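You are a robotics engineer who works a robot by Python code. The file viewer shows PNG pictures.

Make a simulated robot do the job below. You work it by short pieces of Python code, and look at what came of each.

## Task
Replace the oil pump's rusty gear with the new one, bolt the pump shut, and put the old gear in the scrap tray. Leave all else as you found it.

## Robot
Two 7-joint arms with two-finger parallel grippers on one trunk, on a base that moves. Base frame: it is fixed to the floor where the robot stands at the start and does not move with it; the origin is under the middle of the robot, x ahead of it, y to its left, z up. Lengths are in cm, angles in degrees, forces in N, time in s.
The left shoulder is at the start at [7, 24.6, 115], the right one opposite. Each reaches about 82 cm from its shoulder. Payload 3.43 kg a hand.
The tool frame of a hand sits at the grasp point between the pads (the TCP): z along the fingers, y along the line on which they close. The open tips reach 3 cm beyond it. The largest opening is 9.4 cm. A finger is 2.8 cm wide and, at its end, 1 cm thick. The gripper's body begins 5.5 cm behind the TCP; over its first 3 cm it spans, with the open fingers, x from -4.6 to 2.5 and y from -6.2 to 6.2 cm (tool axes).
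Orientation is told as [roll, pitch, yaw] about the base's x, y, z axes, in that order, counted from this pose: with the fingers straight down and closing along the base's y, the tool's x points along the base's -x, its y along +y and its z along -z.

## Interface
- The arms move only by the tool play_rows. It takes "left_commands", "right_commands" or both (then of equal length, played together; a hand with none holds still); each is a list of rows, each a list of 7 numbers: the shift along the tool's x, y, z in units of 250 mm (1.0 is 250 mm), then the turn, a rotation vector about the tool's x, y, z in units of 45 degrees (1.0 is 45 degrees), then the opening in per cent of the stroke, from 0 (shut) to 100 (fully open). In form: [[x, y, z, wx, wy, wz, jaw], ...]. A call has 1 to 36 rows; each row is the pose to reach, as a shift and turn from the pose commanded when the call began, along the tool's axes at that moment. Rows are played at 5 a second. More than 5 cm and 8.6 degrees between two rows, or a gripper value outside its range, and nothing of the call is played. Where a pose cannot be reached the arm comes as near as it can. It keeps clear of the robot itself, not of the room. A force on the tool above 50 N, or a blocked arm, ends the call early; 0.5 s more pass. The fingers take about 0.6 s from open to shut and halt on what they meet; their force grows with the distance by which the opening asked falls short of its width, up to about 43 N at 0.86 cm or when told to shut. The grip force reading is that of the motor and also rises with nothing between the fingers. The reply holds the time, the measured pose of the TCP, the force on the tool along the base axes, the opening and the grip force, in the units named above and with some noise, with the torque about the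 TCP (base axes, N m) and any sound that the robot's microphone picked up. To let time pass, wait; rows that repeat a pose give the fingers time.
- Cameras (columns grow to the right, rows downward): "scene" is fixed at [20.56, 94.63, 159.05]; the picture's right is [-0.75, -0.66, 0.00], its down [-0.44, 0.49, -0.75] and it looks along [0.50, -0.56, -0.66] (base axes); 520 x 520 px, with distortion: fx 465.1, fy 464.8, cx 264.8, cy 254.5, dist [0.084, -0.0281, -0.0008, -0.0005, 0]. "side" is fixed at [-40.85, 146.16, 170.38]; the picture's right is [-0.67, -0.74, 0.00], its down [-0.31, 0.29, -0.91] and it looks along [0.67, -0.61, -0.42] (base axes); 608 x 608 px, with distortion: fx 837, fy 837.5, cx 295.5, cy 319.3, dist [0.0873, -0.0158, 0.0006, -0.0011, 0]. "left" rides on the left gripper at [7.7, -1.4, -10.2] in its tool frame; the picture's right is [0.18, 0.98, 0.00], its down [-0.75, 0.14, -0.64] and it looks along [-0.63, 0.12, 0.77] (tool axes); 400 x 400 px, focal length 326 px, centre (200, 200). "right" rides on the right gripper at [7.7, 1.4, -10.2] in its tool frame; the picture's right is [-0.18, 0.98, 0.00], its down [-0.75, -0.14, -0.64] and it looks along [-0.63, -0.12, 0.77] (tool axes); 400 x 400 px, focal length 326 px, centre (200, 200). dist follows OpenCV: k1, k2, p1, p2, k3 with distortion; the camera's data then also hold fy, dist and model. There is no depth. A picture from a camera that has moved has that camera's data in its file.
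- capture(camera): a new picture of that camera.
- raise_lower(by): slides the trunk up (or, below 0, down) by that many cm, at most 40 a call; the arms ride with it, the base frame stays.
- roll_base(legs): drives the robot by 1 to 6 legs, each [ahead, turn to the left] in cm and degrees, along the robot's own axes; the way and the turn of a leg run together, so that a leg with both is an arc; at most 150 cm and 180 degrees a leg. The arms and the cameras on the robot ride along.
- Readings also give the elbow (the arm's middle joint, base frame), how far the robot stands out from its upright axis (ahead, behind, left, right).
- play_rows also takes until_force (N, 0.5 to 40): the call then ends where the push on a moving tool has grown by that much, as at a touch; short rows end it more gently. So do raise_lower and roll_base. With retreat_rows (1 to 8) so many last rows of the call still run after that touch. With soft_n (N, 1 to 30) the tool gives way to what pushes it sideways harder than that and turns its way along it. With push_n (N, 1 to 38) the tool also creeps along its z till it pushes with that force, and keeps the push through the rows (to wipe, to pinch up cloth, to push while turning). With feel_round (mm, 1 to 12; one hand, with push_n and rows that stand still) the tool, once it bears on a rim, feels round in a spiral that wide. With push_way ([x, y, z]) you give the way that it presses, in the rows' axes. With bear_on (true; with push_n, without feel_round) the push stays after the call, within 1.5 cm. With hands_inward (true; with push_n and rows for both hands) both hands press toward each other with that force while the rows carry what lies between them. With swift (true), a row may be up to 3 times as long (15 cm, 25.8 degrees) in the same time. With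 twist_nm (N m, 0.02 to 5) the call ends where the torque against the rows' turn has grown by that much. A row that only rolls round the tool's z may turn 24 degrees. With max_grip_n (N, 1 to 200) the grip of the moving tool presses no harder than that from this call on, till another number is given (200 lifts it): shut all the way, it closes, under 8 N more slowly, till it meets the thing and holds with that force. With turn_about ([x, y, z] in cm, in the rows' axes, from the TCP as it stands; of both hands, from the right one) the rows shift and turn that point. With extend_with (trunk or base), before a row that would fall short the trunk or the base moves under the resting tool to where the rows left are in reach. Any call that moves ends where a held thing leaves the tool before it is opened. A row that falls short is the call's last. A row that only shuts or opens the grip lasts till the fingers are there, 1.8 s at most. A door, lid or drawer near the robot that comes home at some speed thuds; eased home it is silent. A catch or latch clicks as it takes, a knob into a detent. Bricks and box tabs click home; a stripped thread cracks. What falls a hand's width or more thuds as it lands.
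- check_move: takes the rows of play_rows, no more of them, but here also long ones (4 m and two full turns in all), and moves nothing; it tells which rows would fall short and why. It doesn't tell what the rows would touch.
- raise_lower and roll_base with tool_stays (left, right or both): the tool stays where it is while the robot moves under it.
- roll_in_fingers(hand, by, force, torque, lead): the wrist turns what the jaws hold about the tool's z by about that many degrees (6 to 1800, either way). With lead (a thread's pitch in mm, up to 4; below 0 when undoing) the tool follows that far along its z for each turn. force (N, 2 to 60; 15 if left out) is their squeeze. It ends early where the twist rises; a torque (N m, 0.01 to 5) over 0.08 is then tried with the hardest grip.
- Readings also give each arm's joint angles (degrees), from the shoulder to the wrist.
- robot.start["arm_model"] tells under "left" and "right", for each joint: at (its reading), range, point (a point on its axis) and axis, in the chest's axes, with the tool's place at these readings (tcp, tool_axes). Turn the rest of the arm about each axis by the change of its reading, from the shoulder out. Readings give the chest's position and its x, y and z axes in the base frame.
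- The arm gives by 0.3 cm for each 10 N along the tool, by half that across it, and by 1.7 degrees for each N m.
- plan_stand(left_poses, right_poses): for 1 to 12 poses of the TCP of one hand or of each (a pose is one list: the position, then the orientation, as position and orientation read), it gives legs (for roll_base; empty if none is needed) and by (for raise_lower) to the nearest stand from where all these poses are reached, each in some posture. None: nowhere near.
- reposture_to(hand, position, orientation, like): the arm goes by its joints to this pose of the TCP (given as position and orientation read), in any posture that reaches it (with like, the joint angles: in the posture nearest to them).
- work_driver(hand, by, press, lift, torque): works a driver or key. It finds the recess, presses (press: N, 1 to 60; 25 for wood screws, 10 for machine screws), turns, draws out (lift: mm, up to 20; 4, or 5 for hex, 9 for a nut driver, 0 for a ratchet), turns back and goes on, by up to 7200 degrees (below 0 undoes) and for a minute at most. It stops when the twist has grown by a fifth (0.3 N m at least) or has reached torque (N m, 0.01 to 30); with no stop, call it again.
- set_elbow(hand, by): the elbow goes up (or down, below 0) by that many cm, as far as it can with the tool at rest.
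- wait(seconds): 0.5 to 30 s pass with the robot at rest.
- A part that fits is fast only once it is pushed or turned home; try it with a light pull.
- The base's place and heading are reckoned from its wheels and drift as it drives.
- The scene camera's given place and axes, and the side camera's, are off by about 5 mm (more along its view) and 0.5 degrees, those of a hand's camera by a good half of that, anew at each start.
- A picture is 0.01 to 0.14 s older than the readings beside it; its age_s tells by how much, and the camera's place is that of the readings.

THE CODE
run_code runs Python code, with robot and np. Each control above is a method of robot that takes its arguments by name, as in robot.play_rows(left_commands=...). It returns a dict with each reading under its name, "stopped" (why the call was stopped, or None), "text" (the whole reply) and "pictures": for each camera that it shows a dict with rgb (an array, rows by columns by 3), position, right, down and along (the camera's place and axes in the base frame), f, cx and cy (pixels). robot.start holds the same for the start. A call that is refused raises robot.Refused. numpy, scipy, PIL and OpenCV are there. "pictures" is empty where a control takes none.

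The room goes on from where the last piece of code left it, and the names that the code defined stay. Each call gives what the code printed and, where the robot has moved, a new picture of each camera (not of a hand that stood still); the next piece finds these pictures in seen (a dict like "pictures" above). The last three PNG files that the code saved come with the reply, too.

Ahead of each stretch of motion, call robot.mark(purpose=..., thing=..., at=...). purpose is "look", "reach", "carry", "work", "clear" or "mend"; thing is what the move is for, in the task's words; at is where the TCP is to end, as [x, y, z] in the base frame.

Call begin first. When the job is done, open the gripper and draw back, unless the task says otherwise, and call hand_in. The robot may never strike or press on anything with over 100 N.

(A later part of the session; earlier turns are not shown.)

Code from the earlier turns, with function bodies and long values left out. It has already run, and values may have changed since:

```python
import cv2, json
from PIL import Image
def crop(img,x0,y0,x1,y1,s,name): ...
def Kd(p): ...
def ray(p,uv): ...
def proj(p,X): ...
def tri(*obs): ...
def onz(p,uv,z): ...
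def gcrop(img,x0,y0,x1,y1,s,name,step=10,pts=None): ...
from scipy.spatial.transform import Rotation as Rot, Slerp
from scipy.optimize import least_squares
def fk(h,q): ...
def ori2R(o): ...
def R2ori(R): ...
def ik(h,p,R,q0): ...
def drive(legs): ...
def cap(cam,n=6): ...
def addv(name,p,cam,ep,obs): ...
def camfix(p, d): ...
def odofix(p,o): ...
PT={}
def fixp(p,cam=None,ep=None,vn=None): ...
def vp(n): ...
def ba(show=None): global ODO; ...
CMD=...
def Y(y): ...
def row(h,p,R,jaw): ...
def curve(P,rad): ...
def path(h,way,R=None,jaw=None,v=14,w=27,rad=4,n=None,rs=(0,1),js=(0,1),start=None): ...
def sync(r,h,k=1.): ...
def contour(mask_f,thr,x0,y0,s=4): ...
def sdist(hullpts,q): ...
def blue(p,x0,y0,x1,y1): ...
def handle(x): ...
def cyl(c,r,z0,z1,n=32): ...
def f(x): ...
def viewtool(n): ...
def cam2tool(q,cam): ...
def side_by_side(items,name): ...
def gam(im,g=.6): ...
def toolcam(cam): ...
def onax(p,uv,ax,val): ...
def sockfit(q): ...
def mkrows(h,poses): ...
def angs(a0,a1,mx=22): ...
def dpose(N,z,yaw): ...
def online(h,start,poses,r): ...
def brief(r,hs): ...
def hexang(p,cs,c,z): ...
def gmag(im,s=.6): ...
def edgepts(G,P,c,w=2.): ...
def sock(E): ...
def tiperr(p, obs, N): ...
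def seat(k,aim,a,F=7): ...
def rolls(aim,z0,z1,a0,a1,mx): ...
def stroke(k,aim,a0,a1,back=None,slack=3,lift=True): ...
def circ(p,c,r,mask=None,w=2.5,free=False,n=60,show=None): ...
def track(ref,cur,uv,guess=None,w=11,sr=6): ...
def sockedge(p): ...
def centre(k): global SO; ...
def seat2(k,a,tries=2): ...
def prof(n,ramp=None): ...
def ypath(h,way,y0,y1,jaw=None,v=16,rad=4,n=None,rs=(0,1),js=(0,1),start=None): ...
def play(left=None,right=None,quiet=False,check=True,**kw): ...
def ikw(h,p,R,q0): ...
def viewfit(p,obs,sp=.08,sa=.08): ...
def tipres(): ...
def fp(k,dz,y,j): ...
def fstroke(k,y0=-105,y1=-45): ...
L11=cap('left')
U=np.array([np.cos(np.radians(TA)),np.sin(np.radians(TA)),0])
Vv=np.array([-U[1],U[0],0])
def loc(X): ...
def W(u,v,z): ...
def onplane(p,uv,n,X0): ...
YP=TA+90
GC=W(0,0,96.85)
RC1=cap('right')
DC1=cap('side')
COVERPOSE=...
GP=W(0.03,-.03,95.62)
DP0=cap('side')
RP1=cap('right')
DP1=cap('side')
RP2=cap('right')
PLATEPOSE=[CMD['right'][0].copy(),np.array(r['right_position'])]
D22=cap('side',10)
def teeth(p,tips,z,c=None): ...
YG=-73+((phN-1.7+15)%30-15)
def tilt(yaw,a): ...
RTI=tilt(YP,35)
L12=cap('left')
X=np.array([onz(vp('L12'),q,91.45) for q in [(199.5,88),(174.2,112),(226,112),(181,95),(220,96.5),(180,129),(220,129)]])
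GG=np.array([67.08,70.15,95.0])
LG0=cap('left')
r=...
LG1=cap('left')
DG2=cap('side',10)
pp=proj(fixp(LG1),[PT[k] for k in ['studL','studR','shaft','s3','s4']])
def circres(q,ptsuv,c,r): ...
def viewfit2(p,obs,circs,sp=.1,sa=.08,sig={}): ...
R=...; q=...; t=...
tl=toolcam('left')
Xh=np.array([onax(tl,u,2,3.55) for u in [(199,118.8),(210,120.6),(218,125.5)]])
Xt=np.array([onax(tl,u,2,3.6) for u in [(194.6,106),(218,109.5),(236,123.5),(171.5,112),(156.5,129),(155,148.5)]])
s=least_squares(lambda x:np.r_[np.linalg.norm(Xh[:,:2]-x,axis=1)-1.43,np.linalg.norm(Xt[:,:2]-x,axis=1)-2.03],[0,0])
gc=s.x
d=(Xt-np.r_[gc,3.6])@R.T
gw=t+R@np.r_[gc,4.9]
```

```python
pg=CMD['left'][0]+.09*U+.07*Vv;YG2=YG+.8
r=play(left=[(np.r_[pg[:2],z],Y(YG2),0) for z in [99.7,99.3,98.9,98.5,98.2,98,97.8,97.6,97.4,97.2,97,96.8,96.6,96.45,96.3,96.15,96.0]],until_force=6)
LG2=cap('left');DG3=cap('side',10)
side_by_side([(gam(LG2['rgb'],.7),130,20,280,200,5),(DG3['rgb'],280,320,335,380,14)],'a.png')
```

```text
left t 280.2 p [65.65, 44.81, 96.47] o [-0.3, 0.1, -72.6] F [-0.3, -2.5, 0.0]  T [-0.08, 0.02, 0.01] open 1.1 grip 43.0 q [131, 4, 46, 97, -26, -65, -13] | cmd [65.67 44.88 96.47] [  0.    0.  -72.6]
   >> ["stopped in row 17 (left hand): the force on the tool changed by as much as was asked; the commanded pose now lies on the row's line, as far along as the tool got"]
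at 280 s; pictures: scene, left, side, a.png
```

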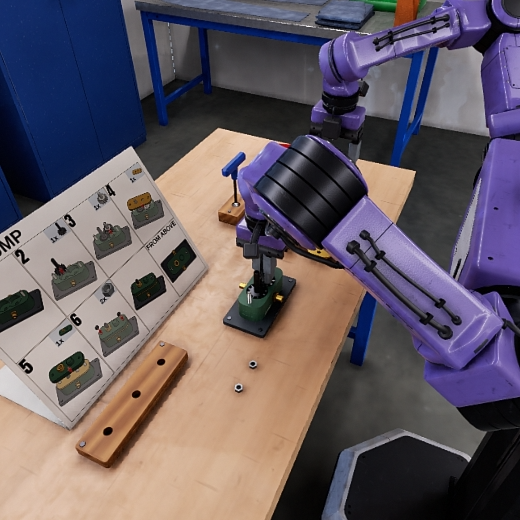

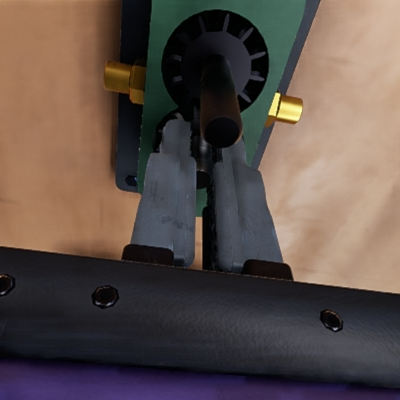

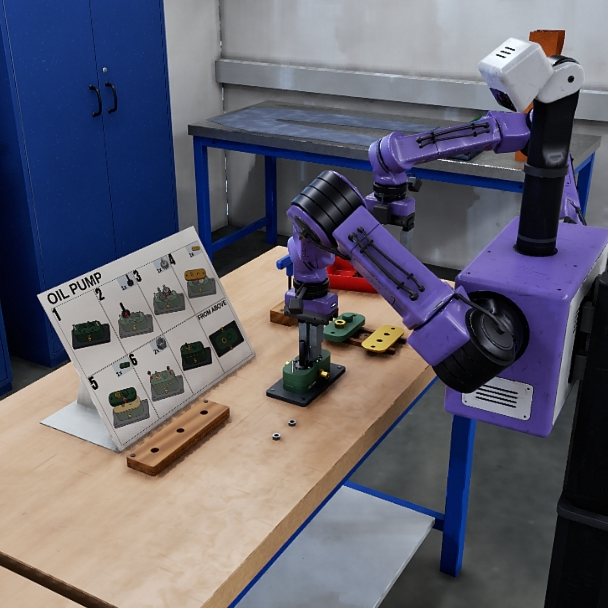

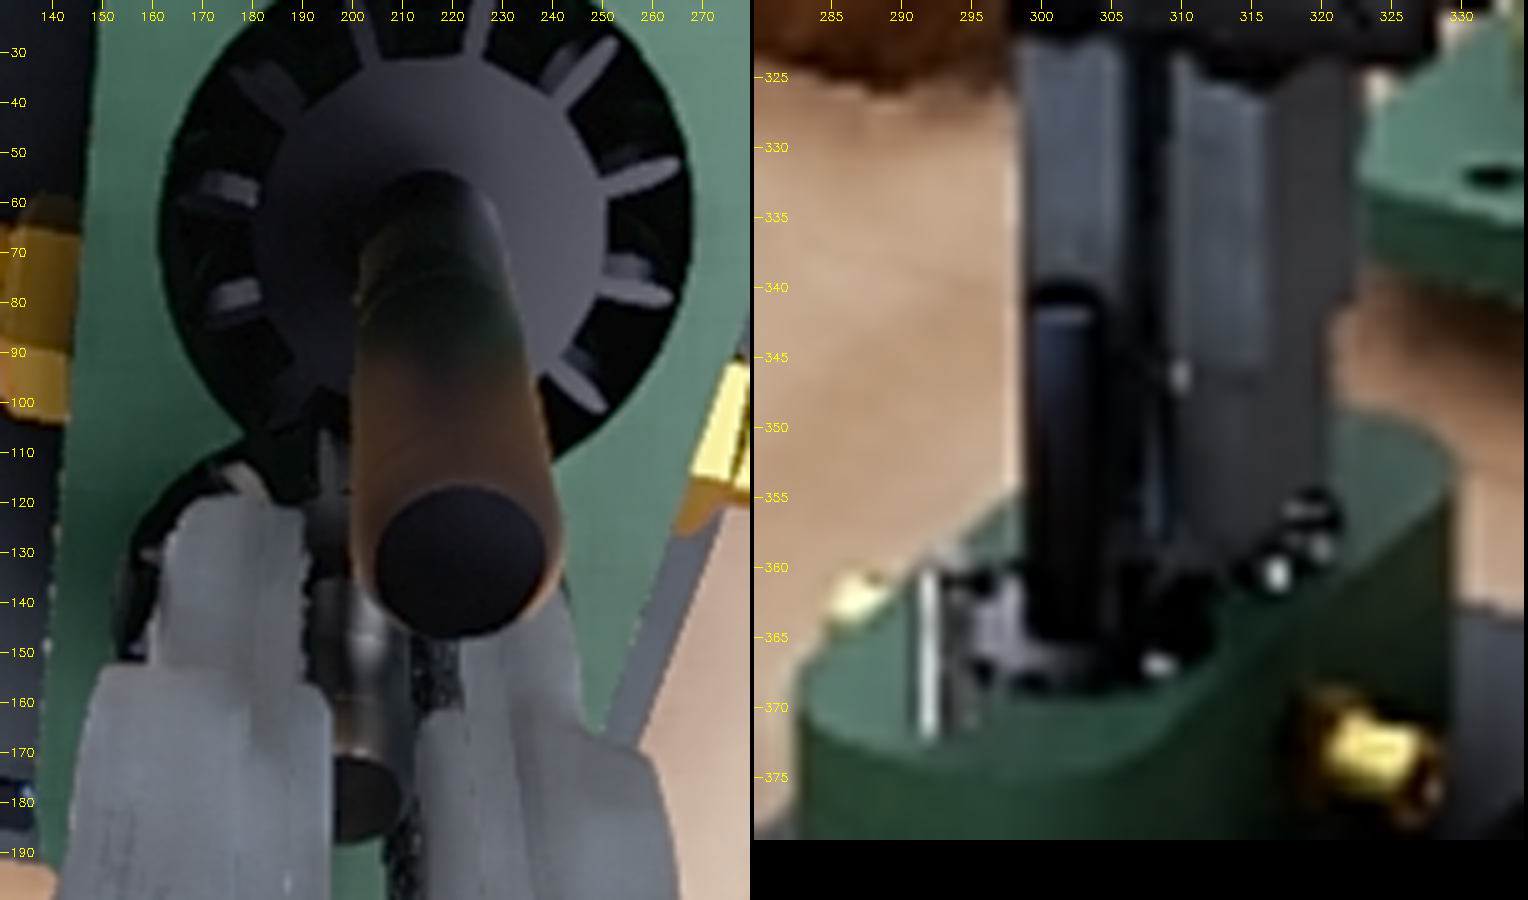

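```python
p=CMD['left'][0]+[0,-.03,.02]
robot.mark(purpose='clear',thing='new gear in the pump',at=[57.5,68.5,100])
P_=[(p,Y(YG2),1.5),(p,Y(YG2),2.4),(p,Y(YG2),2.4)]
P_+=path('left',[p+[0,0,6.3]],Y(YG2),start=P_[-1],v=8)
r=play(left=P_);LG3=cap('left')
pp_=np.r_[PLATEPOSE[0][:2],92.0]
robot.mark(purpose='reach',thing='brass plate on the rails',at=pp_.round(2).tolist())
PL=ypath('left',[[60,61,103],[57.5,68.5,100]],YG2,-45,v=16)
PR=path('right',[pp_+[0,0,8],pp_+[0,0,3]],Y(YP),jaw=7.0,n=len(PL))
r=play(left=PL,right=PR)
RP3=cap('right');DG4=cap('side',10);L13=cap('left')
side_by_side([(gam(LG3['rgb'],.7),140,0,280,160,5),(D22['rgb'],280,330,335,385,10),(DG4['rgb'],280,330,335,385,10)],'a.png')
side_by_side([(RP2['rgb'],80,0,300,260,3),(RP3['rgb'],80,0,300,260,3)],'b.png')
```

```text
left t 282.6 p [65.54, 45.04, 102.71] o [-0.3, 0.1, -72.6] F [0.6, -0.2, 0.0]  T [-0.02, 0.01, -0.04] open 2.37 grip 0.2 q [137, 6, 49, 96, -19, -74, -13] | cmd [ 65.67  44.85 102.79] [  0.    0.  -72.6]
left t 285.3 p [57.4, 68.58, 99.97] o [-0.4, 0.0, -45.2] F [-0.2, -0.5, 0.1]  T [-0.01, 0.0, -0.02] open 2.37 grip 0.1 q [152, 37, 21, 114, -32, -69, -9] | cmd [ 57.5  68.5 100. ] [  0.   0. -45.]
right t 285.3 p [66.19, 22.73, 95.06] o [0.0, -0.3, 107.4] F [-0.7, 0.0, 1.5]  T [0.03, -0.05, -0.04] open 6.96 grip 0.1 q [138, 52, 37, 130, -54, -76, -6] | cmd [66.2  22.73 95.  ] [  0.    0.  107.2]
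at 285 s; pictures: scene, right, left, side, a.png, b.png
```

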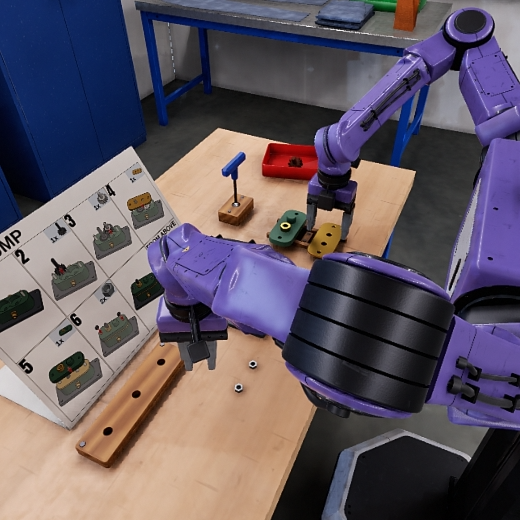

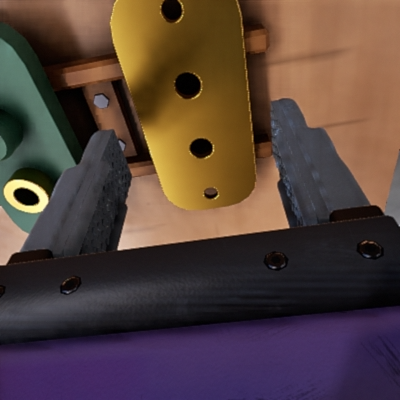

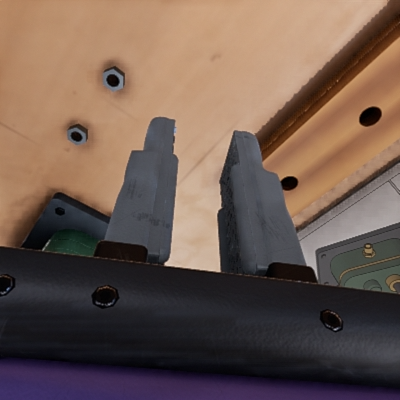

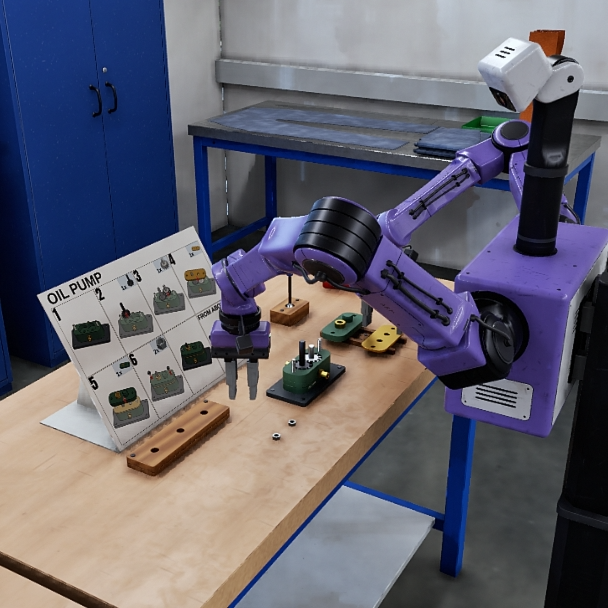

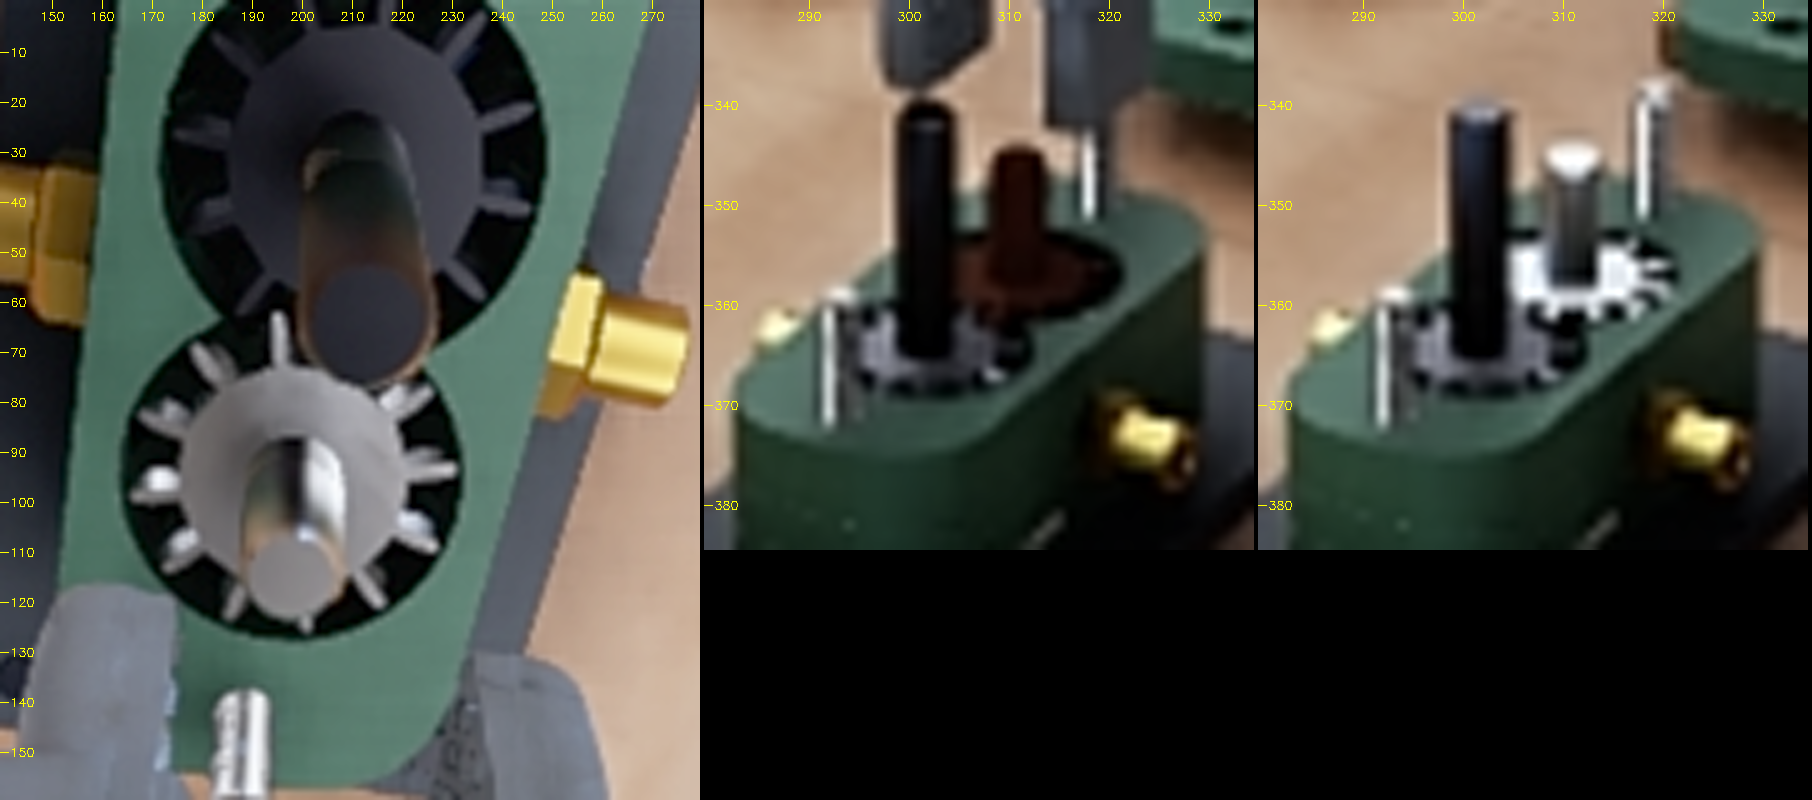

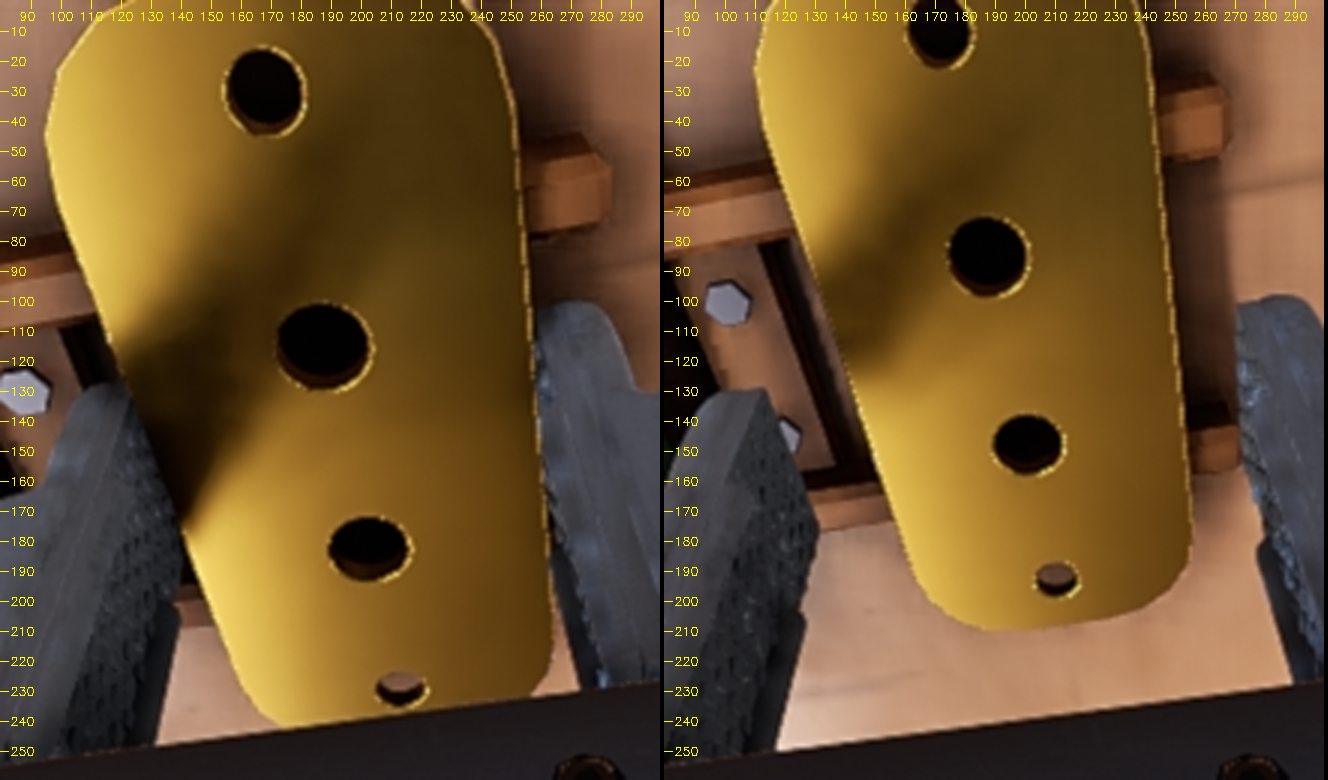

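```python
pp_[2]=91.95
r=play(right=path('right',[pp_],Y(YP),v=7)+[(pp_,Y(YP),7.0),(pp_,Y(YP),5.0),(pp_,Y(YP),5.0),(pp_,Y(YP),5.0)])
if abs(r['right_opening']-5.79)<.1:
    robot.mark(purpose='carry',thing='brass plate back onto the pump',at=GP.round(2).tolist())
    r=play(right=ypath('right',[pp_+[0,0,11],GP+[0,0,7.6],GP+[0,0,6.1]],YP,YP,rad=4,v=16))
RP4=cap('right');DP4=cap('side',10)
side_by_side([(gam(RP1['rgb'],.8),130,0,300,250,5),(gam(RP4['rgb'],.8),130,0,300,250,5)],'a.png')
side_by_side([(DP1['rgb'],270,310,340,380,11),(DP4['rgb'],270,310,340,380,11)],'b.png')
```

```text
right t 287.2 p [66.21, 22.74, 92.0] o [0.0, -0.3, 107.4] F [-0.3, 0.3, 0.7] [-0.02, -0.14, 0.13] T [0.01, 0.01, 0.0] open 5.76 grip 34.9 q [134, 50, 36, 129, -59, -71, -6] | cmd [66.2  22.73 91.95] [  0.    0.  107.2]
right t 290.7 p [64.96, 46.56, 101.89] o [0.0, -0.3, 107.4] F [-0.3, 0.5, -3.4]  T [0.02, -0.01, 0.0] open 5.76 grip 34.8 q [128, 8, 58, 94, -27, -80, 1] | cmd [ 65.11  46.47 101.72] [  0.    0.  107.2]
at 291 s; pictures: scene, right, side, a.png, b.png
```

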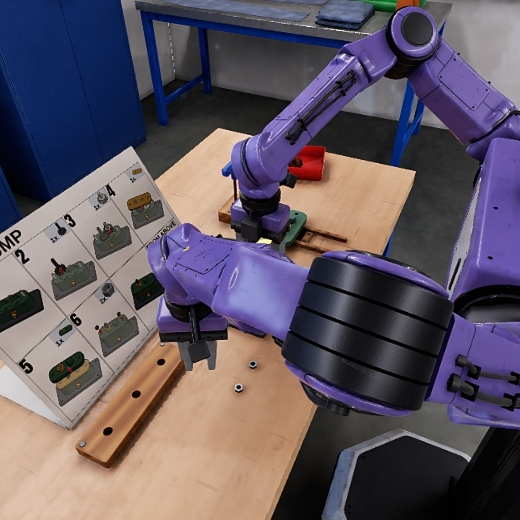

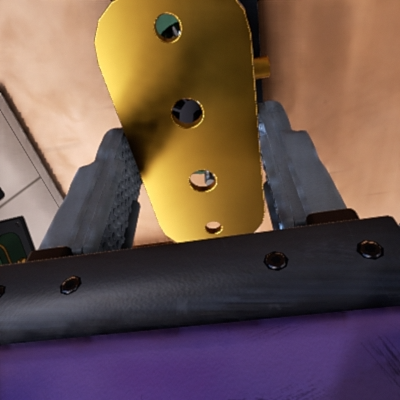

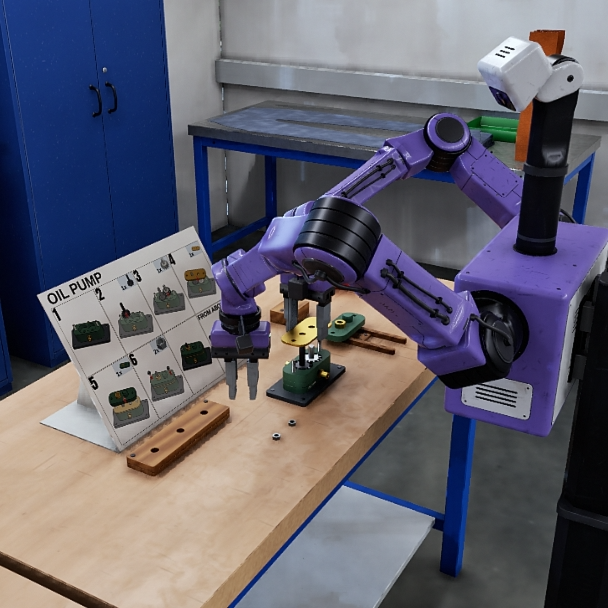

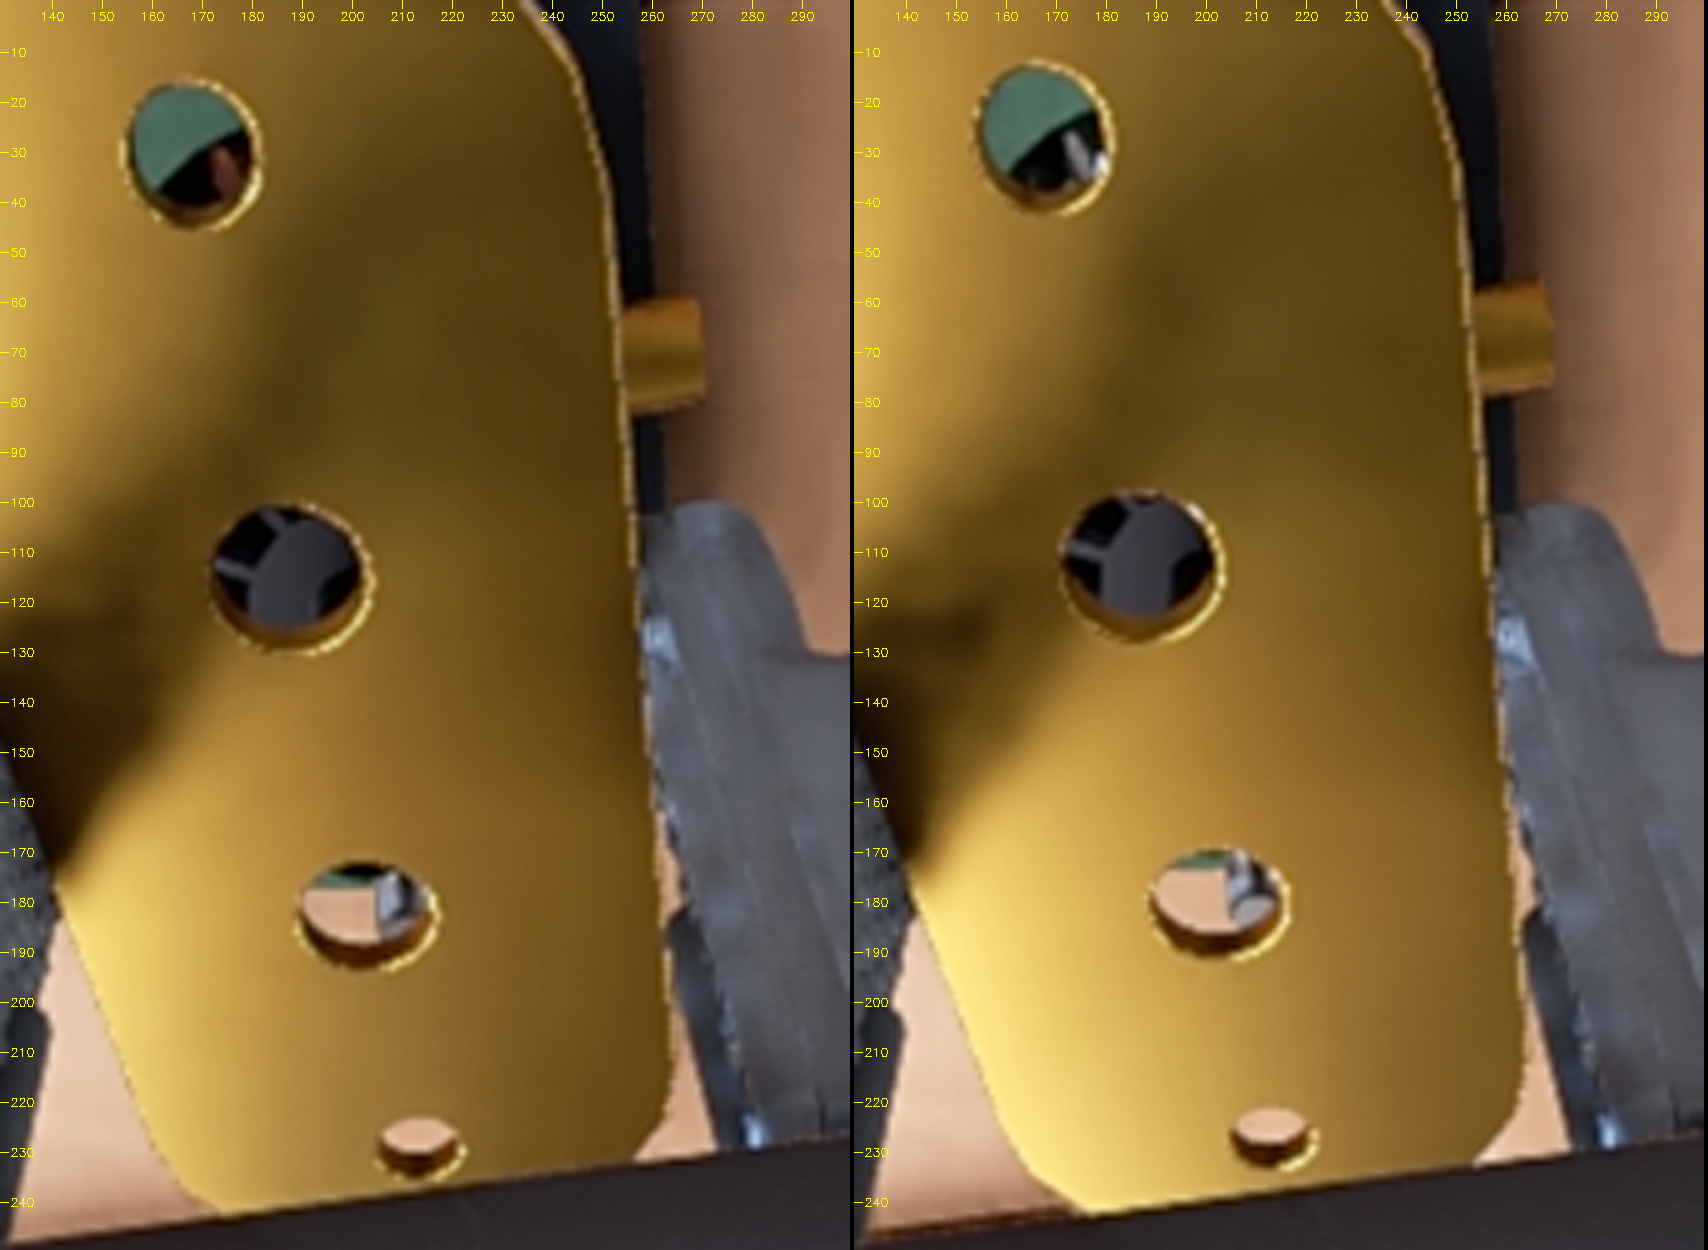

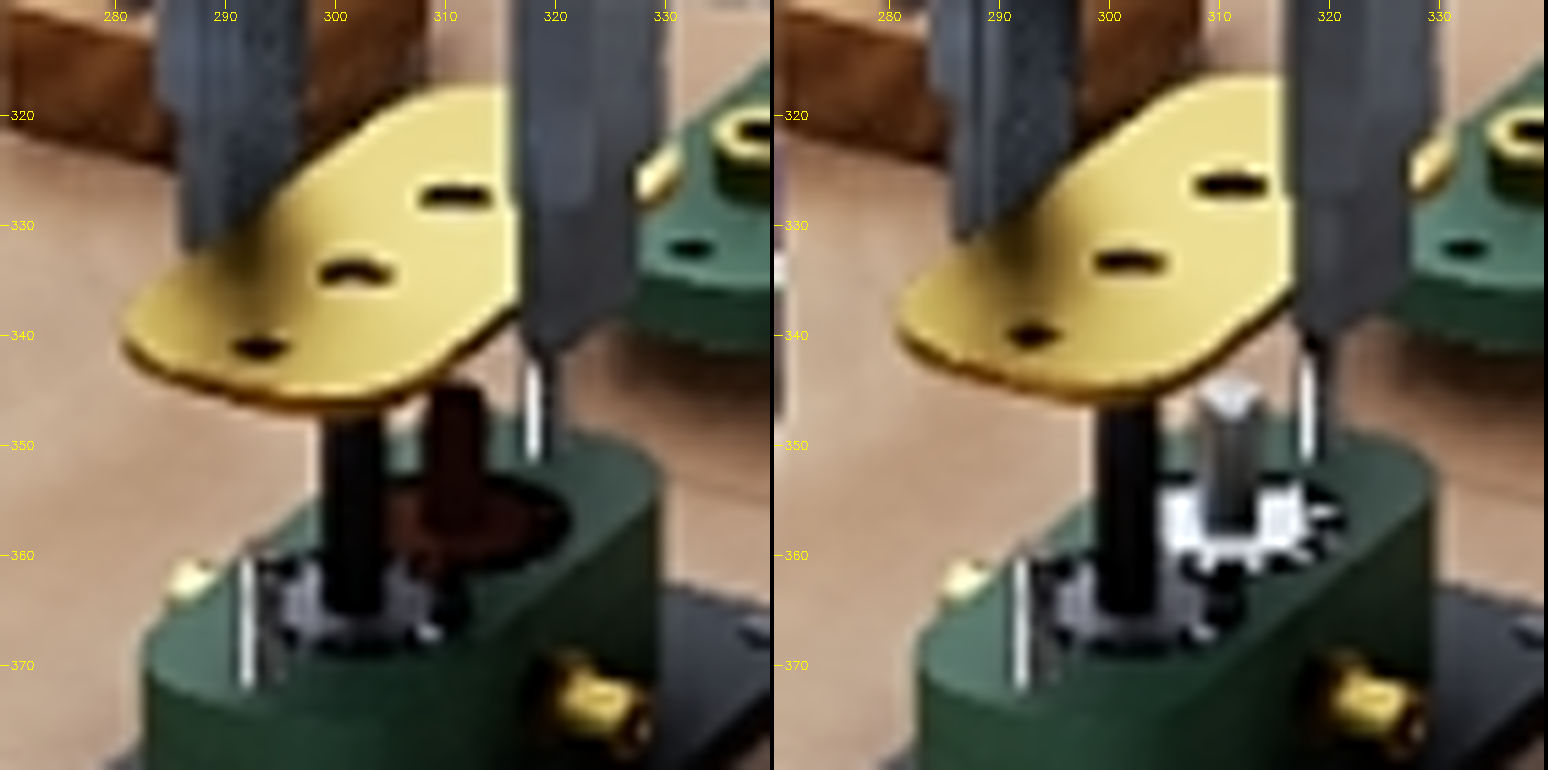

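```python
def part_offset(ref,cur,dref,dcur,held,world,sidef,zpart):
    # held: pixels on the part (top face at world height zpart in ref); world: (pixel, z, w); sidef: pixels on the part in the side view
    qr=fixp(ref);t0,R0_=cam2tool(ref,'right');t1,R1_=cam2tool(cur,'right')
    H=[(onz(qr,u,z),track(ref,cur,np.array(u,float),w=w,sr=8)) for u,z,w in held]
    Wd=[(onz(qr,u,z),track(ref,cur,np.array(u,float),w=w,sr=8)) for u,z,w in world]
    qd=fixp(dref);Sd=[(onz(qd,u,z),track(dref,dcur,np.array(u,float),w=w,sr=3)) for u,z,w in sidef]
    for g in(H,Wd,Sd):print([(o[0].round(1).tolist(),round(o[1],2)) for _,o in g])
    w0=np.degrees(Rot.from_matrix(R1_@R0_.T).as_rotvec())
    def f(x):
        a,b,w,wa=x[:3],x[3:6],x[6:9],x[9:12];Rw=Rot.from_rotvec(np.radians(w));Ra=Rot.from_rotvec(np.radians(wa));c=np.r_[t0[:2],zpart];r=[(b-(t1-t0))/.12,(w-w0)/.1,a/.3,wa/.3]
        for X,(o,s) in H:r.append((proj(qr,Ra.apply(X-c)+c+a)[0]-o)/.3)
        for X,(o,s) in Wd:
            if s>.8:r.append((proj(qr,Rw.inv().apply(X-t0-b)+t0)[0]-o)/.3)
        for X,(o,s) in Sd:r.append((proj(qd,Rw.apply(Ra.apply(X-c)+c+a-t0)+t0+b)[0]-o)/.2)
        f.tot=Rw.apply(c+a-t0)+t0+b-c;return np.concatenate(r)
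    s=least_squares(f,np.zeros(12),loss='soft_l1');f(s.x);x=s.x
    B=np.array([U,Vv,[0,0,1]]);print('in hand',(B@x[:3]).round(3),x[9:].round(2),'hand',(B@x[3:6]).round(3),x[6:9].round(2),'part',(B@f.tot).round(3),'cost',round(s.cost,1));return f.tot,x
tot,x=part_offset(RP1,RP4,DP1,DP4,[((167.7,30.3),99.4,17),((187.7,115),99.4,19),((202.8,183),99.4,16),((213.5,229),99.4,7)],
 [((266,62),91.2,7),((266,79),91.2,7),((177,113.5),92.85,4),((15,225),91,12),((330,60),88,25),((40,60),88,25),((350,150),88,20)],[((293,341),99.4,5),((310.9,327.3),99.4,5),((283,340),99.4,5)],99.4)
```

```text
[([166.8, 27.0], 0.93), ([187.4, 112.4], 0.95), ([202.4, 180.6], 0.88), ([213.2, 227.0], 0.97)]
[([264.6, 59.0], 0.95), ([264.8, 75.8], 0.93), ([177.0, 109.8], 0.93), ([15.8, 221.0], 1.0), ([332.4, 59.2], 0.99), ([41.0, 56.6], 0.98), ([348.8, 147.4], 0.97)]
[([292.8, 339.8], 0.95), ([311.0, 326.2], 0.98), ([283.2, 339.0], 0.97)]
in hand [ 0.005 -0.091 -0.068] [-0.02  0.03  0.05] hand [-0.042  0.103  0.318] [ 0.04 -0.18  0.09] part [-0.03   0.011  0.251] cost 21.3
at 291 s; pictures: none, as the robot has not moved
```

```python
pq=GP-np.r_[tot[:2],0]
r=play(right=[(np.r_[pq[:2],z],Y(YP),5.0) for z in [101.4,101.05,100.75,100.5,100.25,99.9,99.5,99.1,98.7,98.35,98.05,97.8,97.5,97.1,96.7,96.3,95.95,95.7,95.5,95.35,95.2]],until_force=6)
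RP5=cap('right');DP5=cap('side',10)
side_by_side([(DP0['rgb'],270,320,340,390,11),(DP5['rgb'],270,320,340,390,11)],'b.png')
```

```text
right t 295.7 p [65.08, 46.51, 95.69] o [0.0, -0.3, 107.2] F [-1.3, 0.2, -2.2]  T [0.0, -0.01, -0.08] open 5.76 grip 34.5 q [123, 6, 54, 94, -35, -72, 0] | cmd [65.14 46.47 95.69] [  0.    0.  107.2]
   >> ["stopped in row 21 (right hand): the force on the tool changed by as much as was asked; the commanded pose now lies on the row's line, as far along as the tool got"]
at 296 s; pictures: scene, right, side, b.png
```

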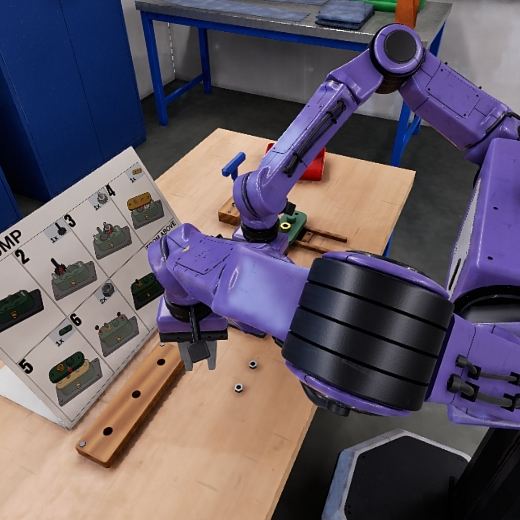

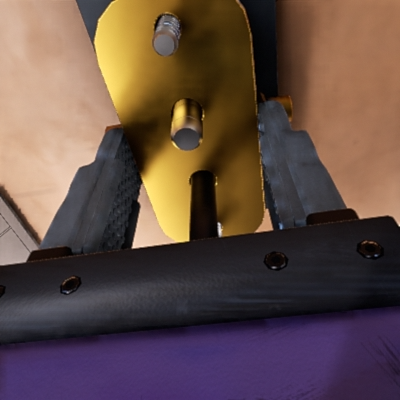

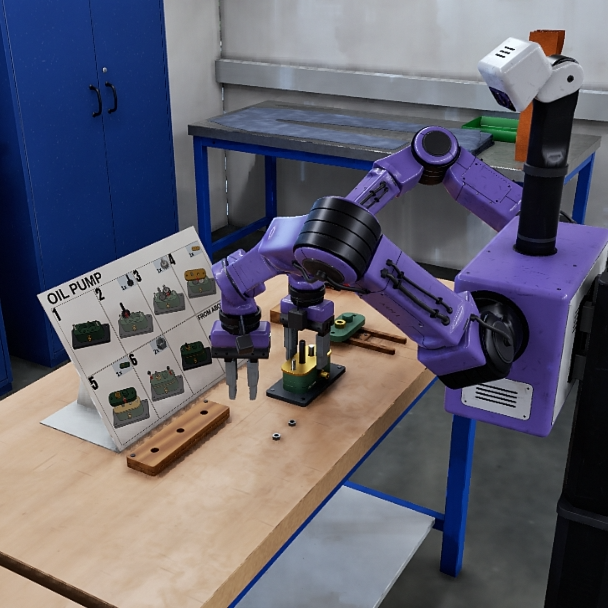

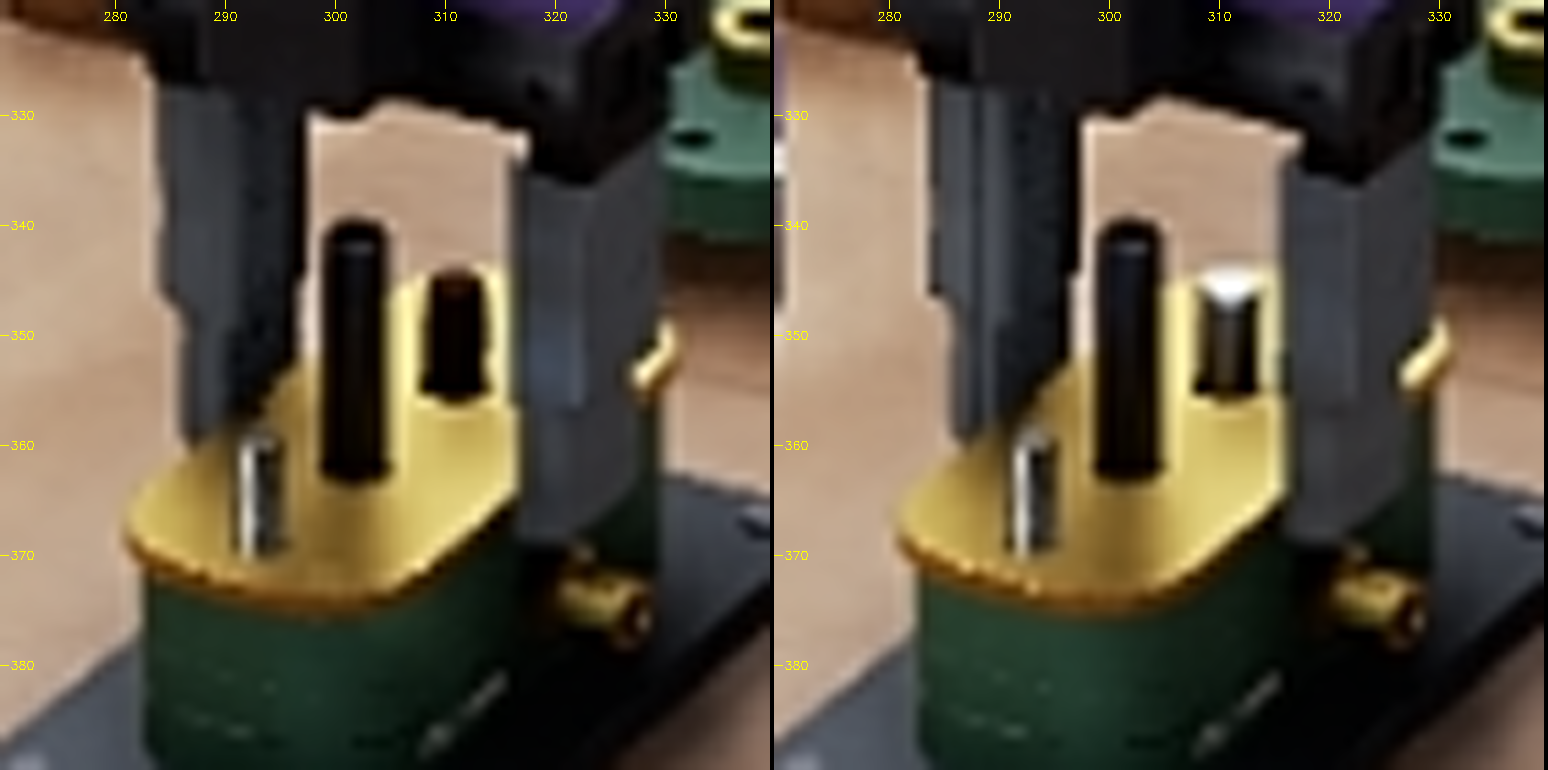

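```python
p=CMD['right'][0]+[0,0,-.06];pc=np.r_[COVERPOSE[0][:2],92.85]
robot.mark(purpose='reach',thing='pump cover on the rails',at=pc.round(2).tolist())
P_=[(p,Y(YP),6.0),(p,Y(YP),7.1)]
P_+=ypath('right',[p+[0,0,5.3],pc+[0,0,8],pc],YP,YP,start=P_[-1],rad=3,v=15)
r=play(right=P_+[(pc,Y(YP),7.1),(pc,Y(YP),4.8),(pc,Y(YP),4.8),(pc,Y(YP),4.8)])
RC3=cap('right')
if abs(r['right_opening']-5.79)<.1:
    robot.mark(purpose='carry',thing='pump cover back onto the pump',at=GC.round(2).tolist())
    r=play(right=ypath('right',[pc+[0,0,11],GC+[0,0,7.1],GC+[0,0,5.6]],YP,YP,rad=4,v=15))
RC4=cap('right');DC4=cap('side',10)
side_by_side([(gam(RC1['rgb'],.8),130,0,300,250,5),(gam(RC4['rgb'],.8),130,0,300,250,5)],'a.png')
side_by_side([(DC1['rgb'],270,310,340,380,11),(DC4['rgb'],270,310,340,380,11)],'b.png')
tot,x=part_offset(RC1,RC4,DC1,DC4,[((167.5,30),100.4,17),((203,198),101.5,26),((213,231),100.4,7),((186,135),101.85,26),((160,225),100.4,10)],
 [((265,57),91.2,7),((266,75),91.2,7),((15,222),91,12),((330,60),88,25),((40,60),88,25),((350,150),88,20)],[((293,336.3),100.4,5),((301.7,324.5),101.5,7),((283,336),100.4,5)],100.4)
```

```text
right t 300.7 p [75.39, 25.62, 92.76] o [0.1, -0.3, 107.3] F [0.0, 0.3, 0.8] [-0.02, -0.19, 0.42] T [-0.29, 0.08, 0.03] open 5.76 grip 43.1 q [125, 41, 41, 108, -50, -72, -18] | cmd [75.47 25.6  92.85] [  0.    0.  107.2]
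right t 304.8 p [65.02, 46.46, 102.41] o [0.1, -0.2, 107.3] F [-0.2, -1.1, -6.9]  T [0.01, 0.03, -0.01] open 5.76 grip 43.5 q [130, 7, 56, 94, -25, -79, -1] | cmd [ 65.07  46.49 102.45] [  0.    0.  107.2]
[([167.8, 29.2], 0.99), ([202.6, 198.8], 0.98), ([212.2, 231.6], 0.95), ([185.6, 135.6], 0.98), ([158.6, 224.2], 0.99)]
[([265.0, 57.2], 0.99), ([265.4, 75.2], 0.96), ([12.4, 221.2], 1.0), ([330.4, 61.6], 0.99), ([39.0, 58.6], 0.98), ([349.0, 150.8], 0.97)]
[([293.0, 336.4], 0.96), ([301.8, 324.6], 0.97), ([283.2, 336.2], 0.99)]
in hand [ 0.007 -0.047  0.098] [-0.34  0.12 -0.42] hand [-0.035  0.042 -0.095] [ 0.06 -0.05  0.44] part [-0.025 -0.003  0.003] cost 10.7
at 305 s; pictures: scene, right, side, a.png, b.png
```

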